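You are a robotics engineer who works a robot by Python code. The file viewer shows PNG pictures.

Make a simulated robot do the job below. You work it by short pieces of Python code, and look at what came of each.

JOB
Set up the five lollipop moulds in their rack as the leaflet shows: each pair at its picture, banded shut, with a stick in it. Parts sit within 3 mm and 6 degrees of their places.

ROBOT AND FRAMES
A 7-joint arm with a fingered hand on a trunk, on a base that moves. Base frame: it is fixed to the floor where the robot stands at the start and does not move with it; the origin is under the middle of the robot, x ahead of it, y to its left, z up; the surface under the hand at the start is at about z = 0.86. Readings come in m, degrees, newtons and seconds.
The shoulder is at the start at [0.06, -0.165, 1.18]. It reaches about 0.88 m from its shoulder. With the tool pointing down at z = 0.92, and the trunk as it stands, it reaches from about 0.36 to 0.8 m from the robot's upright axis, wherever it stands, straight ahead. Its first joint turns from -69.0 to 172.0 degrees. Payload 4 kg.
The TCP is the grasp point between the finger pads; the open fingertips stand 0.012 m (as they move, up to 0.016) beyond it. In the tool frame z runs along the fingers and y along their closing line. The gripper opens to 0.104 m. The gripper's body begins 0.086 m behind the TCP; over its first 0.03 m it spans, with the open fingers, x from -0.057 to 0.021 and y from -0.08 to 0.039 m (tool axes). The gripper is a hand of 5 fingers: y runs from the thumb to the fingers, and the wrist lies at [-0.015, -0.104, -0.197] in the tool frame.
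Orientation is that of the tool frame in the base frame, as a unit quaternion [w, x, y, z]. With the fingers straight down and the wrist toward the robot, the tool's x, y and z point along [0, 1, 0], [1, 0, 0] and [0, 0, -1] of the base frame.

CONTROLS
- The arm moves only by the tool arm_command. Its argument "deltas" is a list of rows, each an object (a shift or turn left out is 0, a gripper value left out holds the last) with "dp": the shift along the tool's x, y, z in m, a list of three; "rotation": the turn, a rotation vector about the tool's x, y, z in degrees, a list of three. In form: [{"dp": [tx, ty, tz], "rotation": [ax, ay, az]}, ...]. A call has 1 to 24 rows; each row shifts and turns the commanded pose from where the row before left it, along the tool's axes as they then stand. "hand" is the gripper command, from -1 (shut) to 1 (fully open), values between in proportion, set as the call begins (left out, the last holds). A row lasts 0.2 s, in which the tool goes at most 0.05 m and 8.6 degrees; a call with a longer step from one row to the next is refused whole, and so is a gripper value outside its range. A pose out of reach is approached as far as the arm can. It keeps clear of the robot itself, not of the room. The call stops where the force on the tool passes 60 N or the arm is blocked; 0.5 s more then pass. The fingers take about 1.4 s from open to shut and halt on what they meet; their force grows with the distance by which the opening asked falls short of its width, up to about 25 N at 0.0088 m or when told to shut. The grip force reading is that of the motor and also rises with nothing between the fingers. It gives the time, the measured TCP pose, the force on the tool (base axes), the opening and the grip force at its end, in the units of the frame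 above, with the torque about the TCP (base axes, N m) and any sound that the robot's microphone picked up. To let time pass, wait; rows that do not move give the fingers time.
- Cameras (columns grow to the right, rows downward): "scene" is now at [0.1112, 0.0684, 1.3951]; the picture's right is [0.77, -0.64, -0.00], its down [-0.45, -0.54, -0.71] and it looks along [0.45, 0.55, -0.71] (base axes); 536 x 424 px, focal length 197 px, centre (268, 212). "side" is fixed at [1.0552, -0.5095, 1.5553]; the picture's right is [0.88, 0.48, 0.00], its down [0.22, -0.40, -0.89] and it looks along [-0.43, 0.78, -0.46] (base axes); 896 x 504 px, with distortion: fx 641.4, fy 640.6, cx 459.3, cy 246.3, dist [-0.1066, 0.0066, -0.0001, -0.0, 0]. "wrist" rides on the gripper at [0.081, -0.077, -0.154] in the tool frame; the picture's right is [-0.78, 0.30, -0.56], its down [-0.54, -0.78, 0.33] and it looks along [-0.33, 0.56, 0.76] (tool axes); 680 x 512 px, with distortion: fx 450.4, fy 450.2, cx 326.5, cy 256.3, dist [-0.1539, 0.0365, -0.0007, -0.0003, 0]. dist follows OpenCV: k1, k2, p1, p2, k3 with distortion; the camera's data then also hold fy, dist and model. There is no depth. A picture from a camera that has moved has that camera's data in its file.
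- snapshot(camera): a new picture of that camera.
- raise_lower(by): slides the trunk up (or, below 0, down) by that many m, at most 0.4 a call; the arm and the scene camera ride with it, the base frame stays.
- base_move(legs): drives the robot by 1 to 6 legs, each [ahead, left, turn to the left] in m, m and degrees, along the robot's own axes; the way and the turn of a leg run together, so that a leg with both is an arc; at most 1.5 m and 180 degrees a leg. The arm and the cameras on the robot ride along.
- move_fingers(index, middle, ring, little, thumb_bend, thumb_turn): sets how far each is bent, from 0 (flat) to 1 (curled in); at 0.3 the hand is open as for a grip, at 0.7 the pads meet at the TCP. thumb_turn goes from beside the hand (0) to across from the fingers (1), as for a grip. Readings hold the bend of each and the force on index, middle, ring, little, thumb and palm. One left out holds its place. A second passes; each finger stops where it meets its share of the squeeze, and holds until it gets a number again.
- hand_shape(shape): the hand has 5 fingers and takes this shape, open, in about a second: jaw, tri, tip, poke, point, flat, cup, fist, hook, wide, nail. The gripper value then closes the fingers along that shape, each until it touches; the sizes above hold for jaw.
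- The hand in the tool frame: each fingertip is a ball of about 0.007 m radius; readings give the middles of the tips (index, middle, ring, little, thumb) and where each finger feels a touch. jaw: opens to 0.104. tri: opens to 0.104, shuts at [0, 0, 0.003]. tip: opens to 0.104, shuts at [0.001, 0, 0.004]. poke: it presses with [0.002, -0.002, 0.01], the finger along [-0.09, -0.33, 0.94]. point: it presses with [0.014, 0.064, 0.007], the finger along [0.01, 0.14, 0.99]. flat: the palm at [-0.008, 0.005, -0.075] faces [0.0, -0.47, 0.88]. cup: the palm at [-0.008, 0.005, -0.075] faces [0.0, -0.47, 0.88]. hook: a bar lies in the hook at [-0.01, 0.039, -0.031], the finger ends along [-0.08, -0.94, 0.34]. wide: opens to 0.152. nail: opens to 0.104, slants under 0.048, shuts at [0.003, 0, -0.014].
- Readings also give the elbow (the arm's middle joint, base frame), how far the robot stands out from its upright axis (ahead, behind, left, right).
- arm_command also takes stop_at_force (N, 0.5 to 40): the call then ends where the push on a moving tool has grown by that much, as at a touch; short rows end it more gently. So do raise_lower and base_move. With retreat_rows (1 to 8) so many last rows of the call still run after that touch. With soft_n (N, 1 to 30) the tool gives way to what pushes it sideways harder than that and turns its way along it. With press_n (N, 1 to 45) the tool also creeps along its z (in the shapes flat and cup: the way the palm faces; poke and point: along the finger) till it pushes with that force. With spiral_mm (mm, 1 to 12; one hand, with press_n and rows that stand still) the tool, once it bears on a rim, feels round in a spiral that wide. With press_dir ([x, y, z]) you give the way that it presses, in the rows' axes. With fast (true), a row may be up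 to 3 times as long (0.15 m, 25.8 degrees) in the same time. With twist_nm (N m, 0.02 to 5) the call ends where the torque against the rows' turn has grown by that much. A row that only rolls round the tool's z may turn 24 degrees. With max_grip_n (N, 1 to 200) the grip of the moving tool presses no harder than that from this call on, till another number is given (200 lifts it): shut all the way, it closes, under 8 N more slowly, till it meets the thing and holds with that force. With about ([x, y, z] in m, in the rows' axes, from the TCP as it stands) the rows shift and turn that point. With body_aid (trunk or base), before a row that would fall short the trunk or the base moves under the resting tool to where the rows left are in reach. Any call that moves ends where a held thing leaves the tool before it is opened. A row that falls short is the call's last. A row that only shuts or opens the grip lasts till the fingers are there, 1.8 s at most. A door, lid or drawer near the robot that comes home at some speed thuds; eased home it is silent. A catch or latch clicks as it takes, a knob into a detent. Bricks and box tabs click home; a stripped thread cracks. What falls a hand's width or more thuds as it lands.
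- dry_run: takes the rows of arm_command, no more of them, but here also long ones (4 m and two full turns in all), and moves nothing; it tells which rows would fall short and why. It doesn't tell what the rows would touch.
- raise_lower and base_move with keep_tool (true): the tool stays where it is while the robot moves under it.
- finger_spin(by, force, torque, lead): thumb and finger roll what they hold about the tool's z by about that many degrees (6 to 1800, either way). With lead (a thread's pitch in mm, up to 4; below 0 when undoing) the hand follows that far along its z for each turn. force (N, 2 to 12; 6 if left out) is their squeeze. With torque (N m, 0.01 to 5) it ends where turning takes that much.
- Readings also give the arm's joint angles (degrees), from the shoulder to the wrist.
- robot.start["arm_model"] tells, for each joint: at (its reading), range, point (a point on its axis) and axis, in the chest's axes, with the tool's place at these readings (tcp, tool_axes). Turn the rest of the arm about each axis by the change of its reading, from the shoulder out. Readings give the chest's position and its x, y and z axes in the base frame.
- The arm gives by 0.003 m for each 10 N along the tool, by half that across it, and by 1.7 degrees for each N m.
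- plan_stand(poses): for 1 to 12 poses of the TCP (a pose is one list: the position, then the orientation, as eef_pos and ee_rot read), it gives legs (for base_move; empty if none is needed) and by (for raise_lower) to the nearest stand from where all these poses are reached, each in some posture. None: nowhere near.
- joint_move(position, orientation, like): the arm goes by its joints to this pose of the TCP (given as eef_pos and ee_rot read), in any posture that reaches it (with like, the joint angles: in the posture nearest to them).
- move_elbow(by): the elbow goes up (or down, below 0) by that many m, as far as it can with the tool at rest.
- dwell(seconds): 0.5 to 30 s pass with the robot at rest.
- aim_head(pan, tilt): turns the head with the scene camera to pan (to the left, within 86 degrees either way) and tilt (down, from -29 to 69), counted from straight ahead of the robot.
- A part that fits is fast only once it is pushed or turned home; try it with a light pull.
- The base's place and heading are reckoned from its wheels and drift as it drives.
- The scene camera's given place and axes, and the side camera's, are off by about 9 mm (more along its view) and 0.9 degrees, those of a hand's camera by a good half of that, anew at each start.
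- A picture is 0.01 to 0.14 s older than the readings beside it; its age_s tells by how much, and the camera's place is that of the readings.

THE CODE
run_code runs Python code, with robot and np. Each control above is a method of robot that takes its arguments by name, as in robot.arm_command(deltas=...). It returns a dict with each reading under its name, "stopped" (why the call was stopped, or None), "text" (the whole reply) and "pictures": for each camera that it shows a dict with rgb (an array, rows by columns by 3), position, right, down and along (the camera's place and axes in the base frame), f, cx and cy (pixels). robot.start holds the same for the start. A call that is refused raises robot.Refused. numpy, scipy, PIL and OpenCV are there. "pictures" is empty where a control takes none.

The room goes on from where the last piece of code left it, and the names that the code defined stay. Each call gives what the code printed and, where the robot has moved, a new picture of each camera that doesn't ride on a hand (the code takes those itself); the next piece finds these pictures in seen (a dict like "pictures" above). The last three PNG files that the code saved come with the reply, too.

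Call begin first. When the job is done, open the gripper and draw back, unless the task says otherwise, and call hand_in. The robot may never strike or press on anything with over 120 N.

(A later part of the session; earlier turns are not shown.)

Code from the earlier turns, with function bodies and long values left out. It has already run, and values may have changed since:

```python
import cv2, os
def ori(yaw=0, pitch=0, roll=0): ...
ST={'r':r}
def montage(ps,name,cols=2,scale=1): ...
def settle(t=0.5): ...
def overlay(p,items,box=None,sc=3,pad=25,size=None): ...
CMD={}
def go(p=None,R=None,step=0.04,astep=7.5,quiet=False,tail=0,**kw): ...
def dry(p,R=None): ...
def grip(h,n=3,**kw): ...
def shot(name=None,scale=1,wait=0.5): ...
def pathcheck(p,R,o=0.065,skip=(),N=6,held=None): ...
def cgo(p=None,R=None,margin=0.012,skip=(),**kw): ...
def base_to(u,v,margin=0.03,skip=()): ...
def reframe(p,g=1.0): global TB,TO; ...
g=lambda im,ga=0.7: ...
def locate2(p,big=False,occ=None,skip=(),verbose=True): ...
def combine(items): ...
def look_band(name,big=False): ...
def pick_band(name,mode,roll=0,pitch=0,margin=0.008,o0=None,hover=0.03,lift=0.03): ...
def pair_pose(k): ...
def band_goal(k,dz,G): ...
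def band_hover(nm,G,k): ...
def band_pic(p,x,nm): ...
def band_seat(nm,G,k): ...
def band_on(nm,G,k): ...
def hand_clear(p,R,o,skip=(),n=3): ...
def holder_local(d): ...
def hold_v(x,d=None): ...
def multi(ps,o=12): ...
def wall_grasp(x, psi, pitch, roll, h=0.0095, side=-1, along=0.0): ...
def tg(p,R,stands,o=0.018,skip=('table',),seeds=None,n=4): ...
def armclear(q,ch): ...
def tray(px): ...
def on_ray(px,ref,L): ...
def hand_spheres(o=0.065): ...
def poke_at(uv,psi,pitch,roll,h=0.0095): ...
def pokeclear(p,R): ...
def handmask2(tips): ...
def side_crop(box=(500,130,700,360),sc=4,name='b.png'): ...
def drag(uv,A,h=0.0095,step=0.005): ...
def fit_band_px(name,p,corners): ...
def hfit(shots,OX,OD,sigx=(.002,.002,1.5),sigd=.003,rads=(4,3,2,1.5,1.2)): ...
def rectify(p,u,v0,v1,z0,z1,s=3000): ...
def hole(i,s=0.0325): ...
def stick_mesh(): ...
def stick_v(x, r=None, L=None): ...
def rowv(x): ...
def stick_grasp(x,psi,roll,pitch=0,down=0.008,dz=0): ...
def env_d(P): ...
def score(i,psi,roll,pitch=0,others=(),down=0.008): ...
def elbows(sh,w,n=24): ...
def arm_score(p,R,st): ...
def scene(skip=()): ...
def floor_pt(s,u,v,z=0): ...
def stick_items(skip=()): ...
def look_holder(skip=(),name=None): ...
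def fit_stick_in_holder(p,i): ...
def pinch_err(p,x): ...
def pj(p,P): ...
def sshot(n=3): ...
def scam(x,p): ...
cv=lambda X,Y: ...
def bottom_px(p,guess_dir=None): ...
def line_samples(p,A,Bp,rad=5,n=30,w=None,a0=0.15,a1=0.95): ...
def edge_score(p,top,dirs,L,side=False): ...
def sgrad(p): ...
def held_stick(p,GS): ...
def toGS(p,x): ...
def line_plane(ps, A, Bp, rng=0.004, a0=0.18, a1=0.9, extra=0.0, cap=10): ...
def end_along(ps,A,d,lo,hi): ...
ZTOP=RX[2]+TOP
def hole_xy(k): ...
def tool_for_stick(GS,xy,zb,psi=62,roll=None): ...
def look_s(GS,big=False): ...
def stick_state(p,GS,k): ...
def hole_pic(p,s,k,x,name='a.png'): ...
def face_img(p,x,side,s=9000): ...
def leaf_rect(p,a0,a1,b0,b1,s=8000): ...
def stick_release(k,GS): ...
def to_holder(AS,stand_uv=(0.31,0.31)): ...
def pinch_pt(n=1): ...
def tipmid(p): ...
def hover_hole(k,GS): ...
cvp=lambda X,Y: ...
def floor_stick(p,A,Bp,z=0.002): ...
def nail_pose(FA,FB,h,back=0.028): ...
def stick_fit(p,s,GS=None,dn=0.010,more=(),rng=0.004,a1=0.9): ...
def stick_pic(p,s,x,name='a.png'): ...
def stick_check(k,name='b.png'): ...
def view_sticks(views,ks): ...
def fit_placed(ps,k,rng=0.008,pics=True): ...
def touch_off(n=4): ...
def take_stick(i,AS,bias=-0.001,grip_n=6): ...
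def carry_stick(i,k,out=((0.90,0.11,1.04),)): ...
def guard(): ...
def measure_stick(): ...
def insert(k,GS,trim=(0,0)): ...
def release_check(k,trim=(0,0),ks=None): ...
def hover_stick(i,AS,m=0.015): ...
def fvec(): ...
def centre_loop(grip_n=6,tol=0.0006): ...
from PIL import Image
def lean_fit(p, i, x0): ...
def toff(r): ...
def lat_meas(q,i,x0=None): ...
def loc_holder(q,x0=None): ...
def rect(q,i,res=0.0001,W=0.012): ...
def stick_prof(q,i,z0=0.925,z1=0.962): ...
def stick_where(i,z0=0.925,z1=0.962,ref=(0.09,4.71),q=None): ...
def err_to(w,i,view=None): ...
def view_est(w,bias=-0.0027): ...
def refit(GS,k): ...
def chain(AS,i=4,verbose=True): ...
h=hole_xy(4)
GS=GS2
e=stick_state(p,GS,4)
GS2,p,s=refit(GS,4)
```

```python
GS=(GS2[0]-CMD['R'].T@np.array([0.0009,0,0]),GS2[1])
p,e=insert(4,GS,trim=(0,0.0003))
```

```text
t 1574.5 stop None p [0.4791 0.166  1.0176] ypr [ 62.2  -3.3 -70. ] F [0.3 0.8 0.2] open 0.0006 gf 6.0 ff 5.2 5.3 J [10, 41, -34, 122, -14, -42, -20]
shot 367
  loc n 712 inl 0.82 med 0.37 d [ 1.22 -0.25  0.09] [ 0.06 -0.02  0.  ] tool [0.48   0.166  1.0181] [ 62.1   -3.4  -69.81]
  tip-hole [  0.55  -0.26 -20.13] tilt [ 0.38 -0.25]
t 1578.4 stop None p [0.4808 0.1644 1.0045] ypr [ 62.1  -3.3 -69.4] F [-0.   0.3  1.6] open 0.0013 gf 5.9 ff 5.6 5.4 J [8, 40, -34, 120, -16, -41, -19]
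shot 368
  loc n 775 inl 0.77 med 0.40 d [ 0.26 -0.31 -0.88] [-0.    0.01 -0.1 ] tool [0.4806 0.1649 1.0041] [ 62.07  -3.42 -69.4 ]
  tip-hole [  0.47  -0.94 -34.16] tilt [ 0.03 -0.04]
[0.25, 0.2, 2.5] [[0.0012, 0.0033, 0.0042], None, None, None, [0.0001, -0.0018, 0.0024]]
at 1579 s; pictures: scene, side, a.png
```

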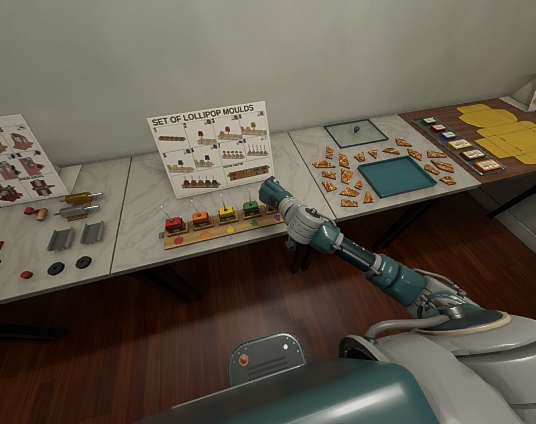

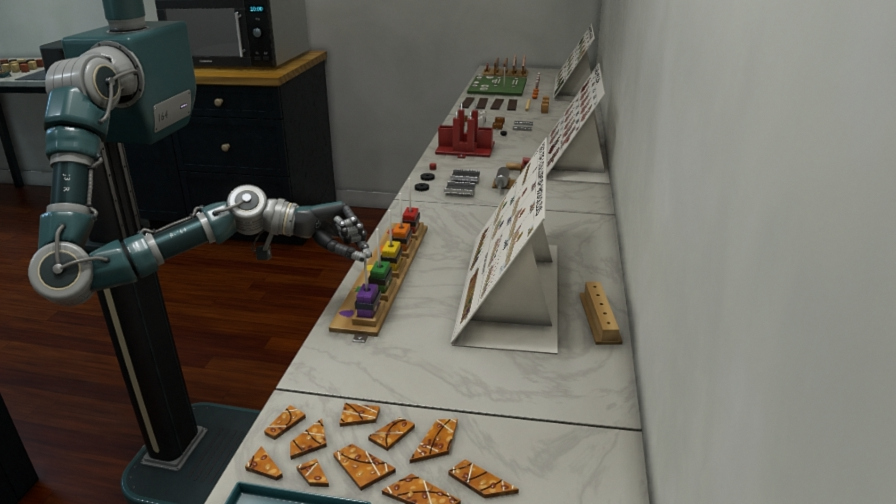

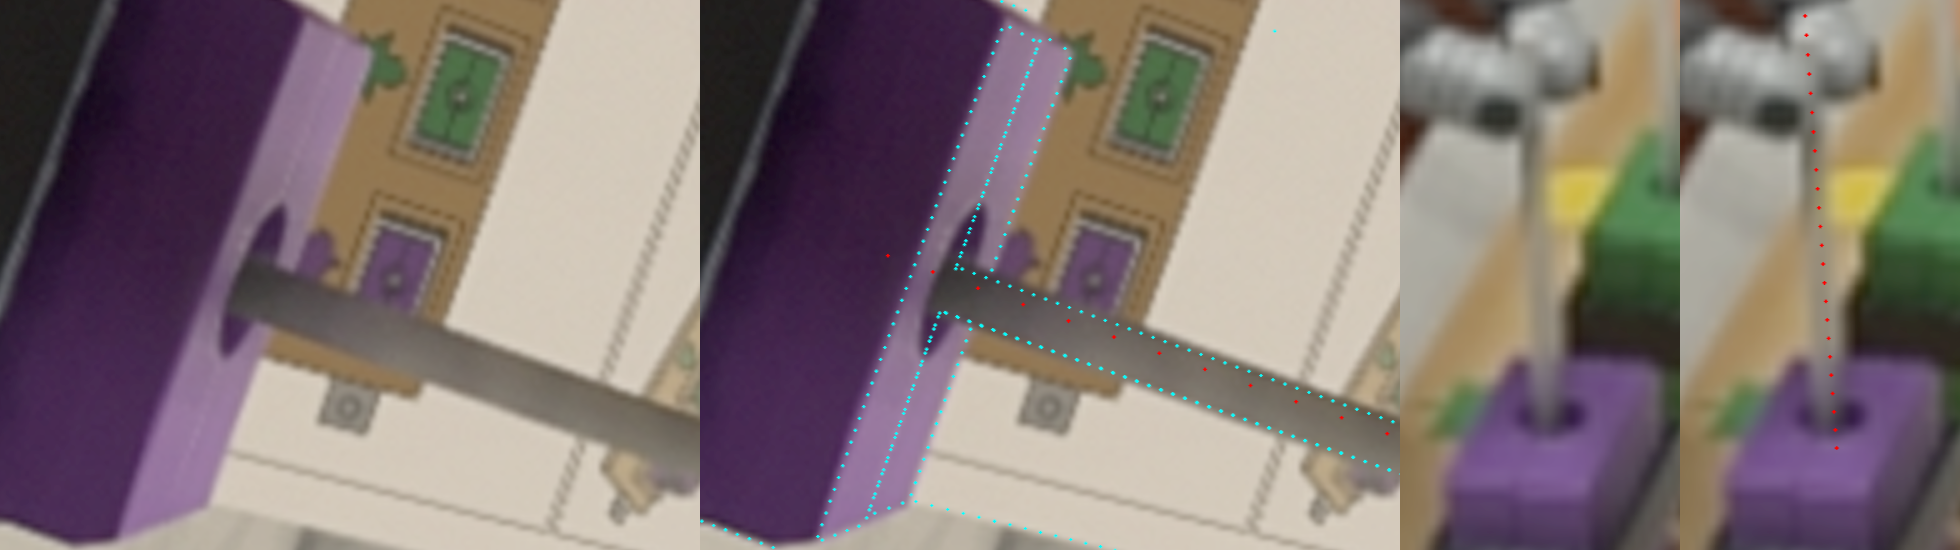

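```python
release_check(4,trim=(0,0.0003))
```

```text
t 1580.8 stop None p [0.4811 0.165  1.0036] ypr [ 62.1  -3.4 -69.4] F [-0.   0.3  0.8] open 0.0052 gf 0.1 ff 0.0 0.0 J [8, 40, -34, 120, -16, -41, -19]
   tips [0.0014, 0.0102, 0.0042] [-0.0001, -0.0107, 0.0033]
t 1582.0 stop None p [0.4812 0.165  1.0037] ypr [ 62.1  -3.4 -69.4] F [-0.1 -0.2  0.1] open 0.0157 gf 0.0 ff 0.0 0.1 J [8, 40, -34, 120, -16, -41, -19]
   tips [0.0007, 0.0175, 0.0042] [-0.0004, -0.017, 0.0035]
shot 369
  loc n 771 inl 0.86 med 0.29 d [ 0.09 -0.25  0.2 ] [-0.03  0.06 -0.06] tool [0.4649 0.1712 1.06  ] [ 24.76   0.13 -49.76]
shot 370
  loc n 1058 inl 0.89 med 0.29 d [ 0.26 -0.52 -0.52] [ 0.06 -0.01 -0.17] tool [0.4645 0.1498 1.0595] [ 99.96  -0.18 -50.23]
  stick 4 at rim [ 0.47 -1.02] top [ 0.4  -0.44] lean [-0.05  0.4 ] out [np.float64(81.2), np.float64(88.7)]
at 1591 s; pictures: scene, side, a.png
```

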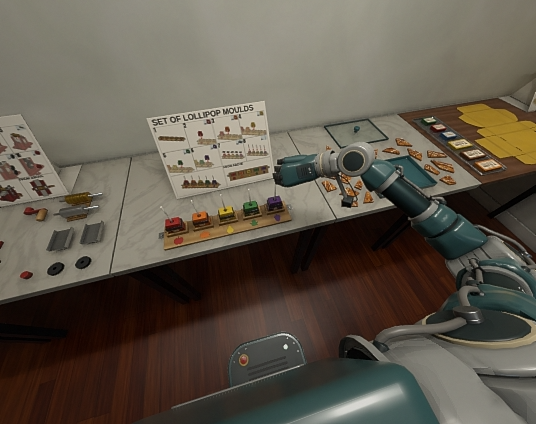

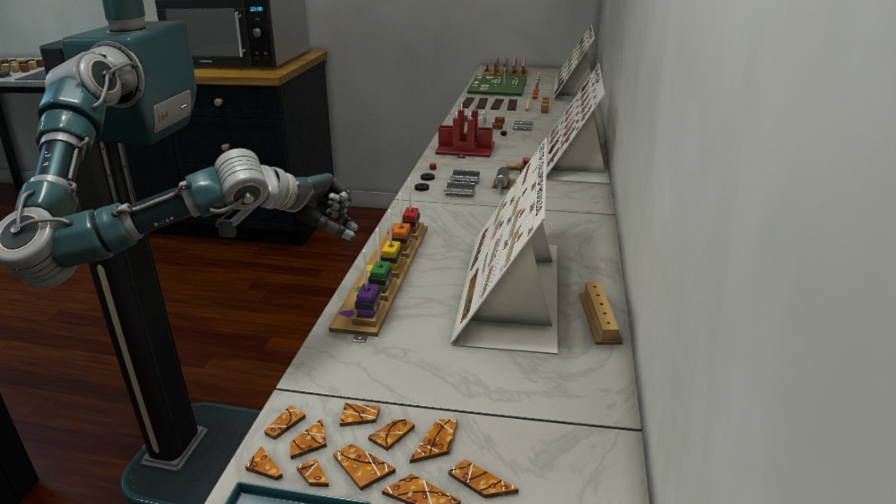

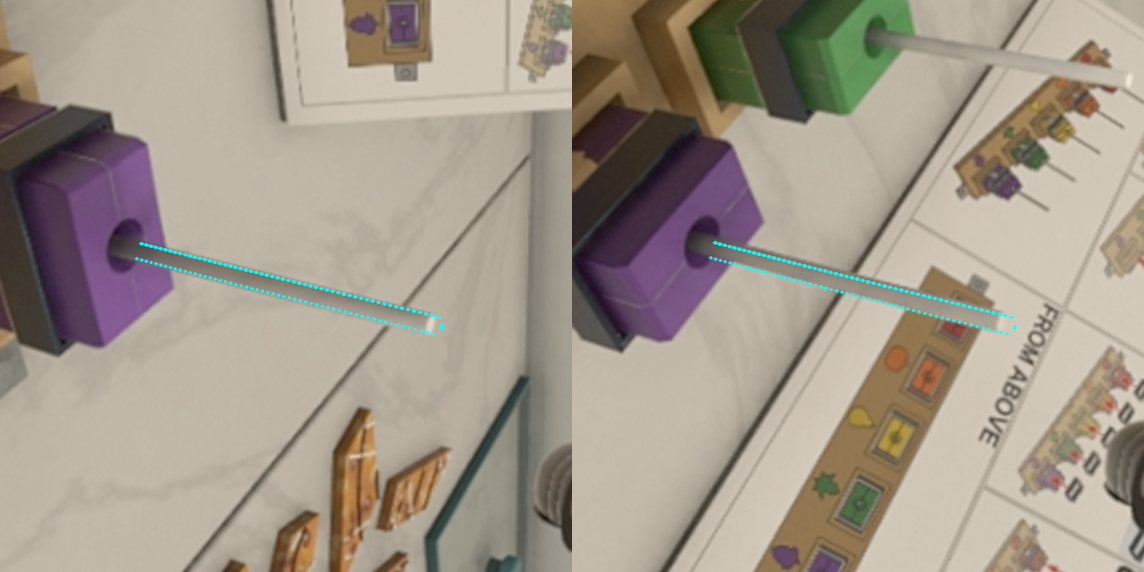

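```python
cgo([0.44,0.15,1.10],ori(100,0,-50),step=0.02,margin=0.02)
cgo([0.42,0.17,1.12],ori(62,0,-50),step=0.03,astep=5,margin=0.03)
base_to(-0.11,0.47)
p=shot(); locate2(p,big=True); reframe(p)
PF=view_sticks([([0.40,0.35,1.06],(62,0,-50))],[0])
im=Image.fromarray(g(PF[0]['rgb'])).rotate(100,expand=True,resample=Image.BICUBIC); im.resize((im.width*2,im.height*2),Image.LANCZOS).save('a.png')
```

```text
clear ((0.057, 'p4', 'itip'), np.float64(0.5))
t 1592.4 stop None p [0.4388 0.1496 1.1002] ypr [100.    0.4 -49.9] F [0.4 0.1 0.3] open 0.0157 gf 0.0 ff 0.0 0.1 J [22, 62, -19, 120, 88, -51, -86]
  clear ((0.086, 'p4', 'itip'), np.float64(0.25))
t 1594.3 stop None p [0.4196 0.1698 1.12  ] ypr [ 62.4   0.1 -50.1] F [-0.1  0.8 -0.8] open 0.0157 gf 0.0 ff 0.1 0.0 J [26, 47, -26, 139, 28, -76, -26]
  base clear (0.104, 'p4', 'itip')
t 1597.3 stop None p [0.3926 0.3236 1.1206] ypr [ 61.8   0.  -50.1] F [0.1 0.3 0. ] open 0.0157 gf 0.1 ff 0.0 0.0 J [26, 46, -26, 139, 28, -77, -25]
  robot [-0.1098  0.4752 -0.1661]
shot 371
  loc n 1208 inl 0.87 med 0.31 d [ 1.32 -2.12 -0.09] [ 0.03  0.06 -0.14] tool [0.3939 0.3217 1.1205] [ 61.69   0.11 -50.03]
shot 372
  loc n 1243 inl 0.88 med 0.27 d [ 0.51 -0.   -0.47] [-0.04 -0.02 -0.06] tool [0.4002 0.3506 1.0605] [ 62.07   0.15 -49.99]
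at 1600 s; pictures: scene, side, a.png
```

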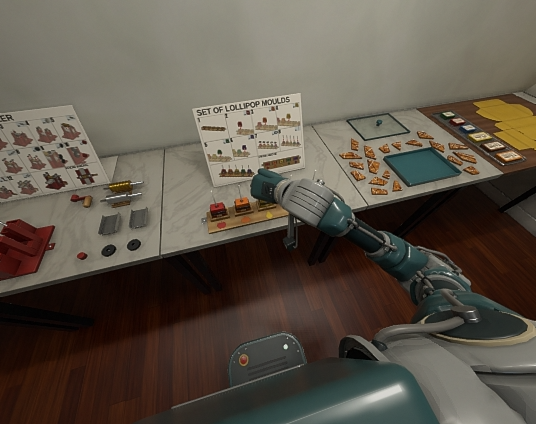

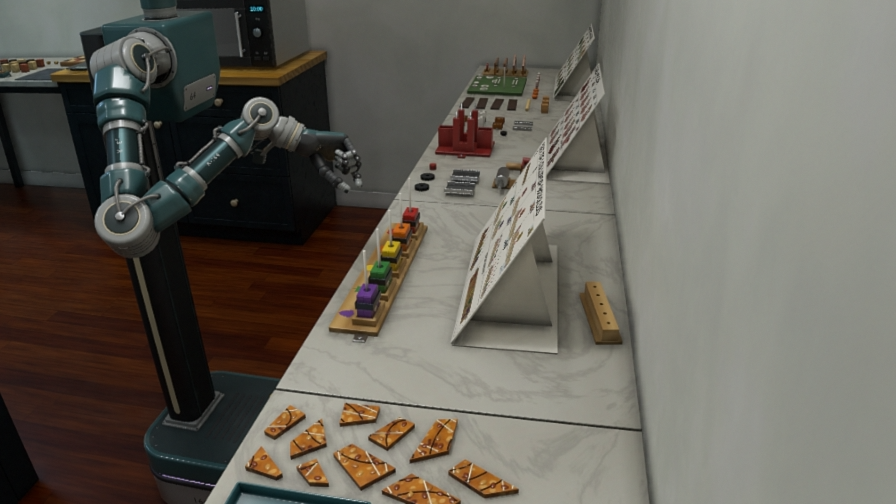

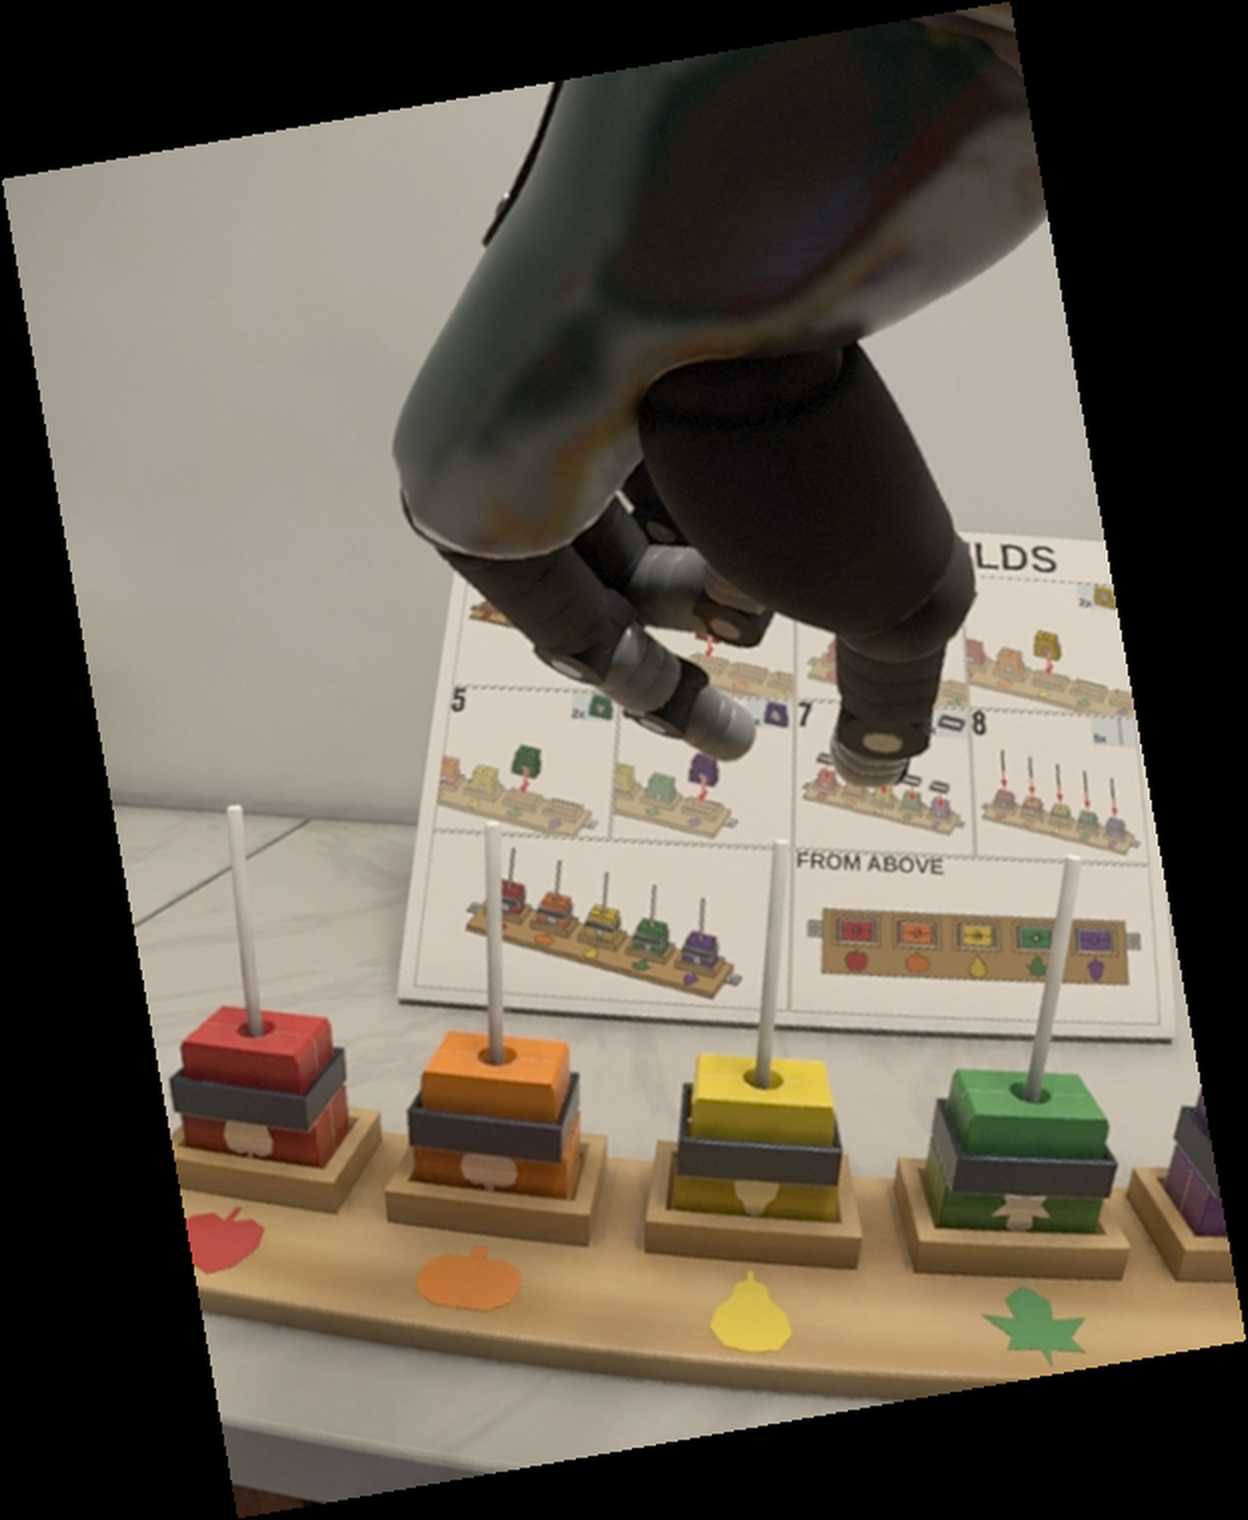

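```python
PF+=view_sticks([([0.38,0.32,1.06],(55,0,-50)),([0.39,0.22,1.07],(95,0,-50))],[0])
s=sshot()
ims=[]
for k in range(5):
    vs=[q for q in PF if all(20<c[0]<660 and 15<c[1]<497 for c in pj(q,np.array([np.r_[hole_xy(k),ZTOP],np.r_[hole_xy(k),ZTOP+0.083]])))]
    print(k,[q['id'] for q in vs])
    if len(vs)>=2: ims+=fit_placed(vs,k,rng=0.005)[-1:]
montage(ims,'b.png',cols=3)
out=[]
for q in PF[1:]:
    im=Image.fromarray(g(q['rgb'])).rotate(100,expand=True,resample=Image.BICUBIC); out.append(np.array(im.resize((int(im.width*1.4),int(im.height*1.4)),Image.LANCZOS)))
montage(out,'a.png',cols=2)
```

```text
shot 373
  loc n 1277 inl 0.89 med 0.28 d [ 0.29 -1.07 -0.8 ] [-0.05 -0.01 -0.03] tool [0.3799 0.3194 1.0599] [ 55.16  -0.2  -49.91]
shot 374
  loc n 1141 inl 0.87 med 0.33 d [-0.03 -0.76 -0.05] [ 0.06  0.03 -0.14] tool [0.3892 0.2198 1.0702] [ 94.58   0.03 -49.86]
0 [372, 374]
  stick 0 at rim [1.38 0.5 ] top [-1.17 -0.13] lean [-1.76 -0.43] out [np.float64(82.6), np.float64(83.4)]
1 [372, 373, 374]
  stick 1 at rim [1.77 1.07] top [-0.25  0.03] lean [-1.39 -0.72] out [np.float64(82.9), np.float64(82.7), np.float64(82.6)]
2 [372, 373, 374]
  stick 2 at rim [1.41 0.14] top [1.84 0.38] lean [0.3  0.16] out [np.float64(80.6), np.float64(80.9), np.float64(82.8)]
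3 [372, 373, 374]
  stick 3 at rim [ 1.35 -0.56] top [-0.9  -1.34] lean [-1.55 -0.53] out [np.float64(86.7), np.float64(85.3), np.float64(81.4)]
4 [374]
at 1603 s; pictures: scene, side, b.png, a.png
```

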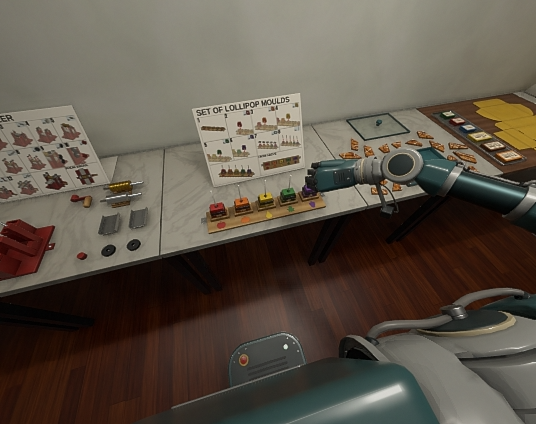

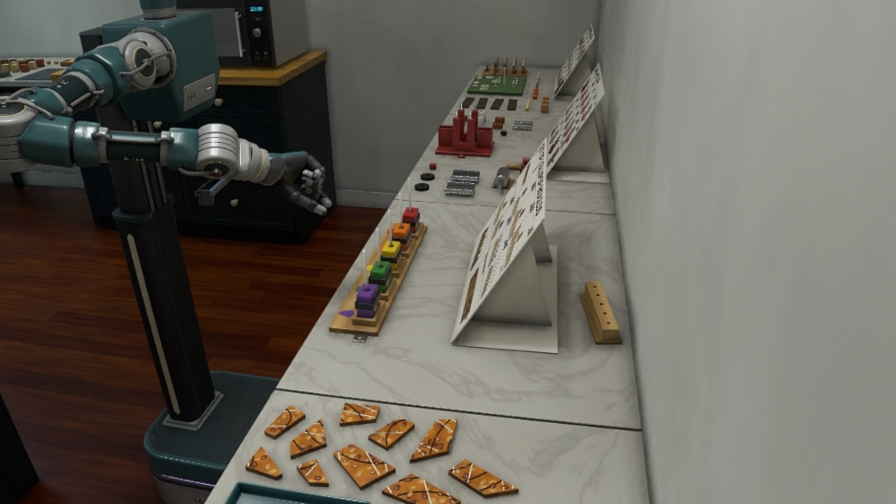

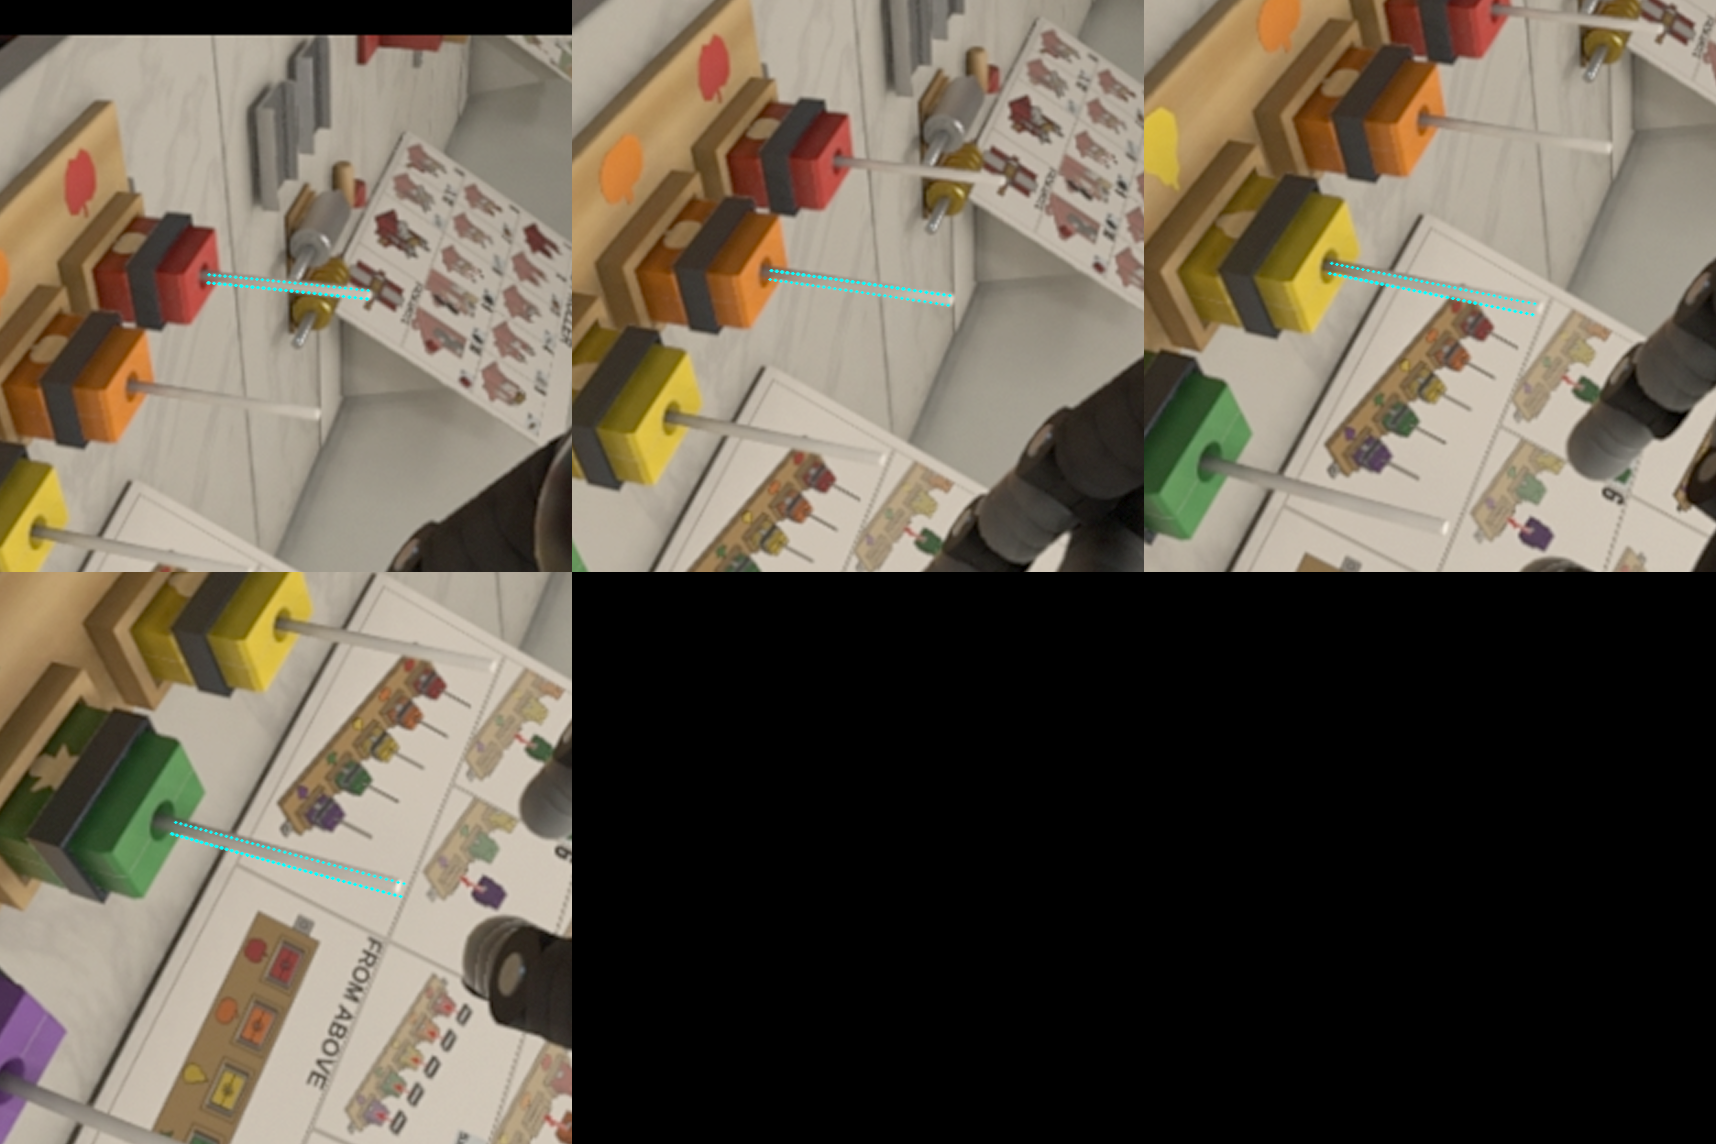

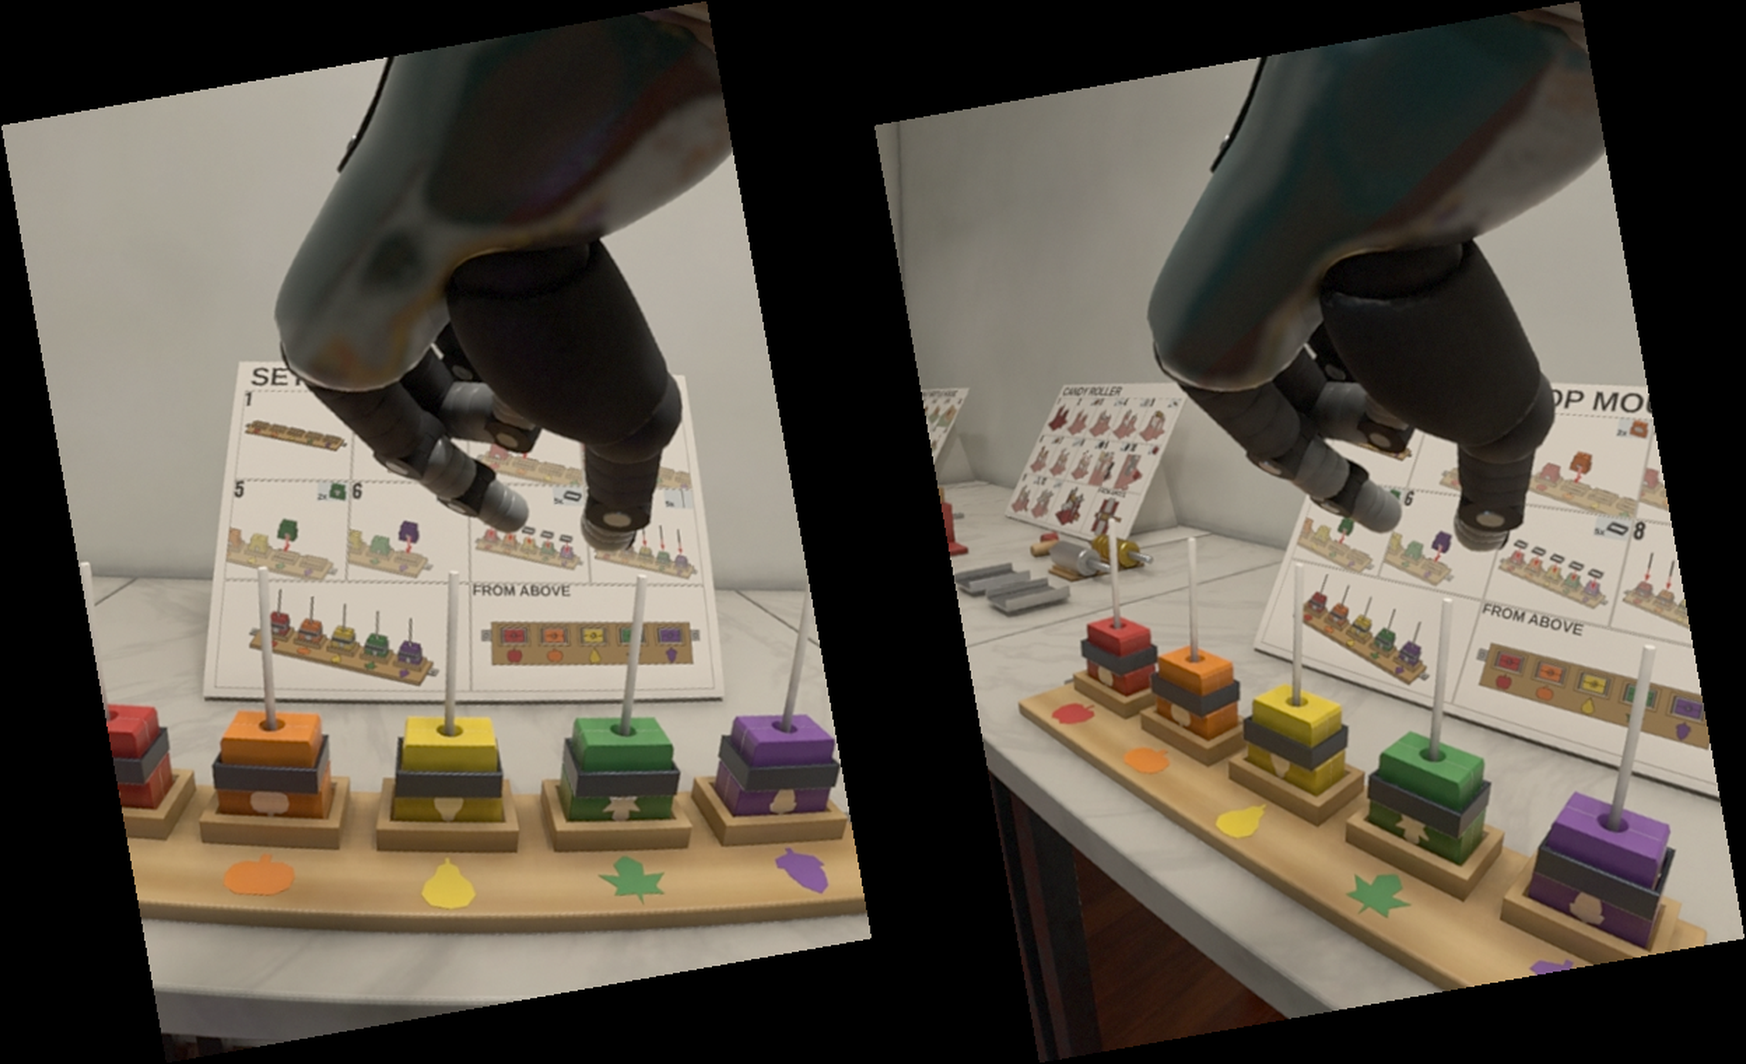

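```python
cgo([0.38,0.22,1.14],ori(85,0,-50),step=0.02,astep=4,margin=0.03)
base_to(-0.30,0.47)
grip(1,n=6,max_grip_n=200)
settle(3.0)
s=sshot()
for k in range(5):
    hh=np.r_[hole_xy(k),ZTOP]; n,A2,B2,sc,o=line_plane([s],hh+[0,0,0.082],hh,0.005,a0=0.04,a1=0.95,extra=0.0004,cap=30); print(k,np.round(np.array(o)*1000,1),round(sc,1))
Image.fromarray(g(overlay(s,[],box=(310,160,650,360),sc=4))).save('a.png')
print(ST['r']['text'])
```

```text
clear ((0.107, 'p3', 'itip'), np.float64(0.33))
t 1605.4 stop None p [0.3791 0.2208 1.1405] ypr [ 85.3   0.1 -50. ] F [ 0.2  0.  -0.1] open 0.0157 gf 0.0 ff 0.0 0.0 J [10, 99, -20, 128, 104, -19, -78]
  base clear (0.144, 'p3', 'itip')
t 1608.5 stop None p [0.188  0.2163 1.139 ] ypr [ 85.3   0.1 -50. ] F [-0.  -0.  -0.1] open 0.0157 gf 0.1 ff 0.0 0.1 J [10, 98, -19, 128, 103, -19, -77]
  robot [-0.2993  0.4618 -0.2092]
t 1611.1 stop None p [0.188  0.2163 1.139 ] ypr [ 85.3   0.1 -50. ] F [ 0.   0.  -0.1] open 0.104 gf 0.1 ff 0.0 0.0 J [10, 98, -19, 128, 103, -19, -77]
   tips [-0.0006, 0.0568, 0.0019] [-0.0001, -0.0596, 0.0023]
0 [ 2.2 -0.8] 27.6
1 [ 1.9 -3.7] 32.7
2 [2.1 0. ] 36.3
3 [2.2 2.1] 38.1
4 [-2.2 -0.7] 34.0
time_s: 1614.1
eef_pos: [0.0967, 0.281, 1.139]
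ee_rot: [0.419, -0.115, 0.899, 0.053]
ft_force: [0.9, 0.5, -0.6]
mean force: [-0.02, -0.08, 0.0]
torque: [0.01, -0.01, 0.02]
opening: 0.104
grasp_force: 0.0
shape: tip
bend: [0.3, 0.93, 0.95, 0.96, 0.33, 0.97]
finger forces: [0.1, 0.0, 0.1, 0.0, 0.0, 0.0]
fingertips: [[-0.0006, 0.0568, 0.0019], [-0.0084, -0.0047, -0.0464], [-0.0249, -0.0067, -0.0554], [-0.0363, -0.0076, -0.0618], [-0.0001, -0.0596, 0.0023]]
joint angles: [9.6, 98.5, -19.2, 127.6, 103.2, -18.8, -77.4]
elbow: [-0.2156, -0.0952, 1.3478]
trunk travel left (down, up): [-0.798, 0.112]
robot x, y, heading: [-0.4442, 0.3525, 19.0]
stands out: [0.505, 0.24, 0.24, 0.579]
chest position: [-0.4414, 0.3528, 1.3029]
chest axes: [[0.9455, 0.3256, -0.0012], [-0.3256, 0.9455, 0.0037], [0.0023, -0.0031, 1.0]]
head pan, tilt: [-15.0, 55.1]
at 1614 s; pictures: scene, side, a.png
```

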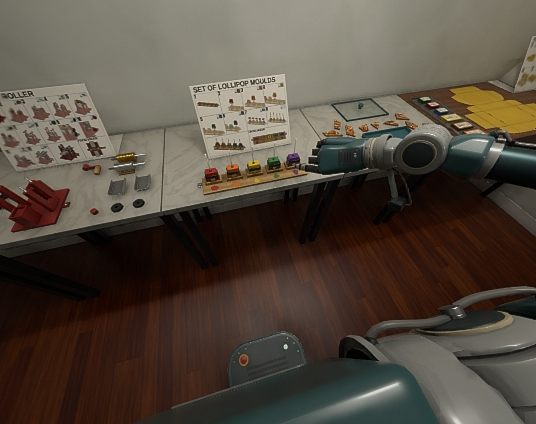

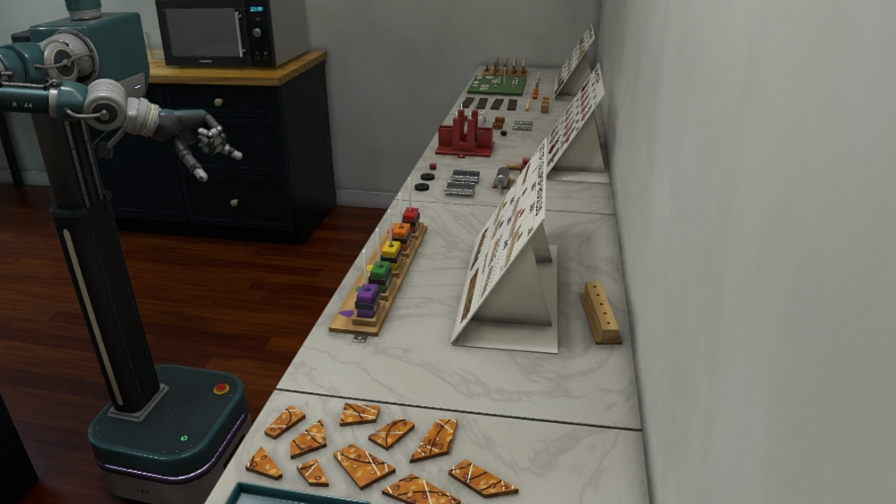

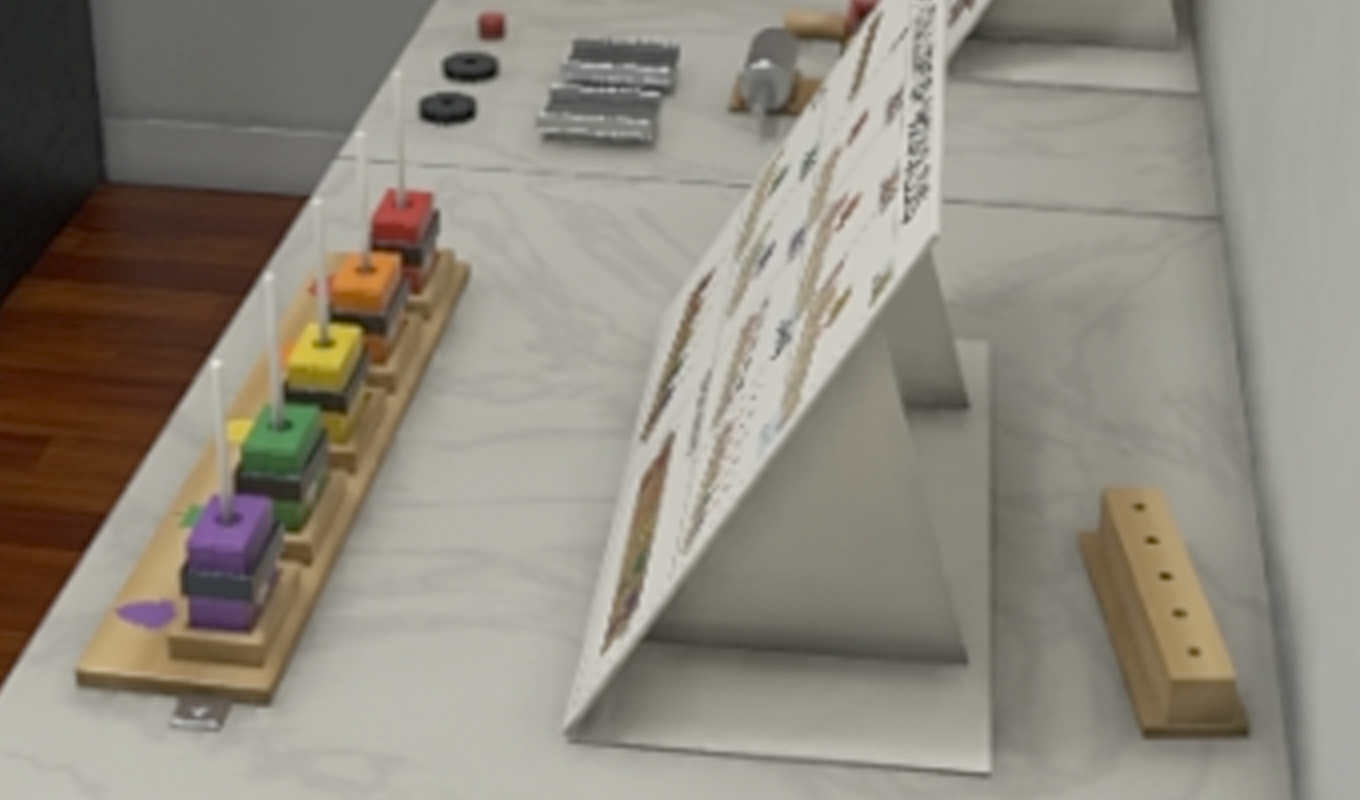

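```python
ims=[]
for k in range(5):
    hh=np.r_[hole_xy(k),ZTOP]; q=pj(s,np.array([hh,hh+[0,0,0.082]])); c=q.mean(0); x0,y0=int(c[0]-10),int(c[1]-27); sc=14
    im=overlay(s,[],box=(x0,y0,x0+20,y0+54),sc=sc).astype(np.float32); im=np.clip((im-70)*1.9,0,255).astype(np.uint8).copy()
    for a in np.linspace(0,1,8):
        z=((q[0]+(q[1]-q[0])*a)-[x0,y0]+0.5)*sc; cv2.circle(im,(int(z[0]),int(z[1])),2,(255,0,0),-1)
    ims.append(im); print(k,'mm per zoomed px %.2f'%(np.linalg.norm(hh-s['C'])/641/sc*1000))
montage(ims,'a.png',cols=5)
```

```text
0 mm per zoomed px 0.17
1 mm per zoomed px 0.16
2 mm per zoomed px 0.15
3 mm per zoomed px 0.14
4 mm per zoomed px 0.14
at 1614 s; pictures: a.png
```

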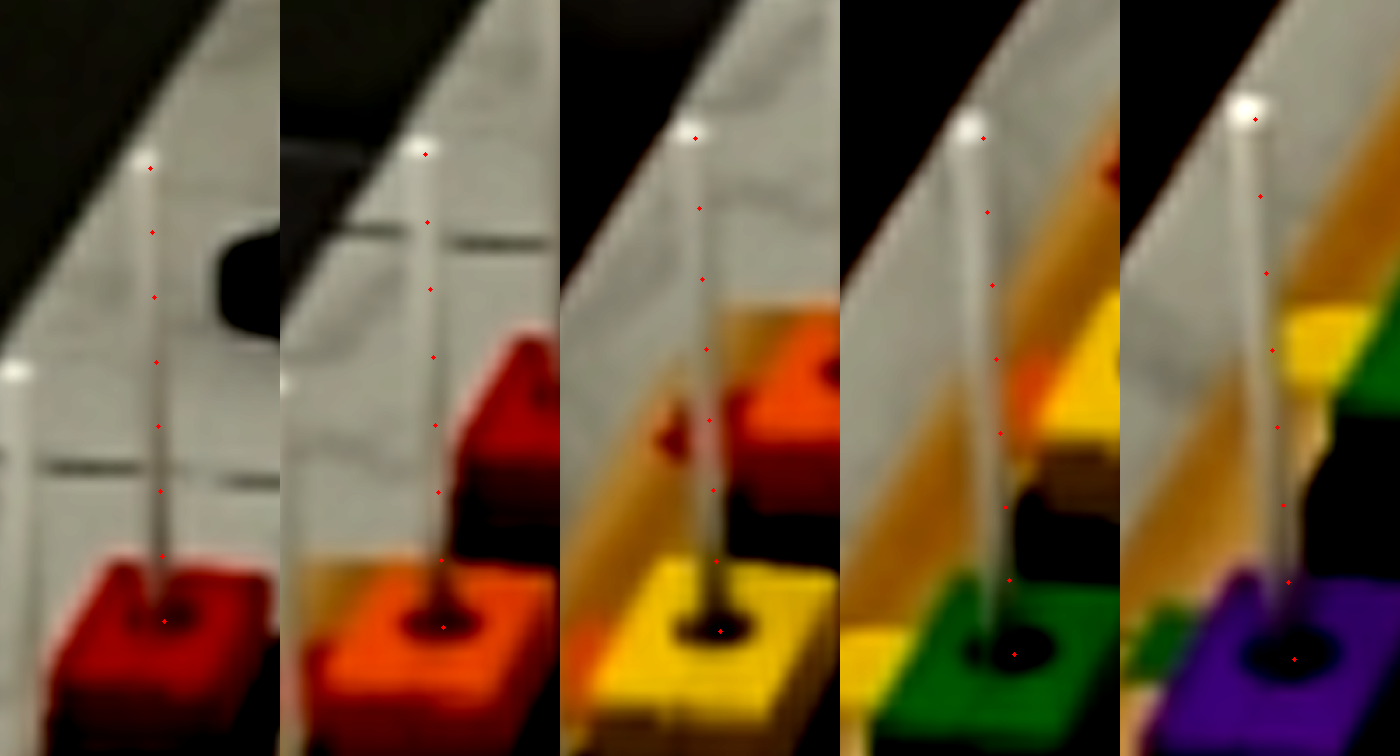

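Request:
hand_in()

```text
Handed in.
```

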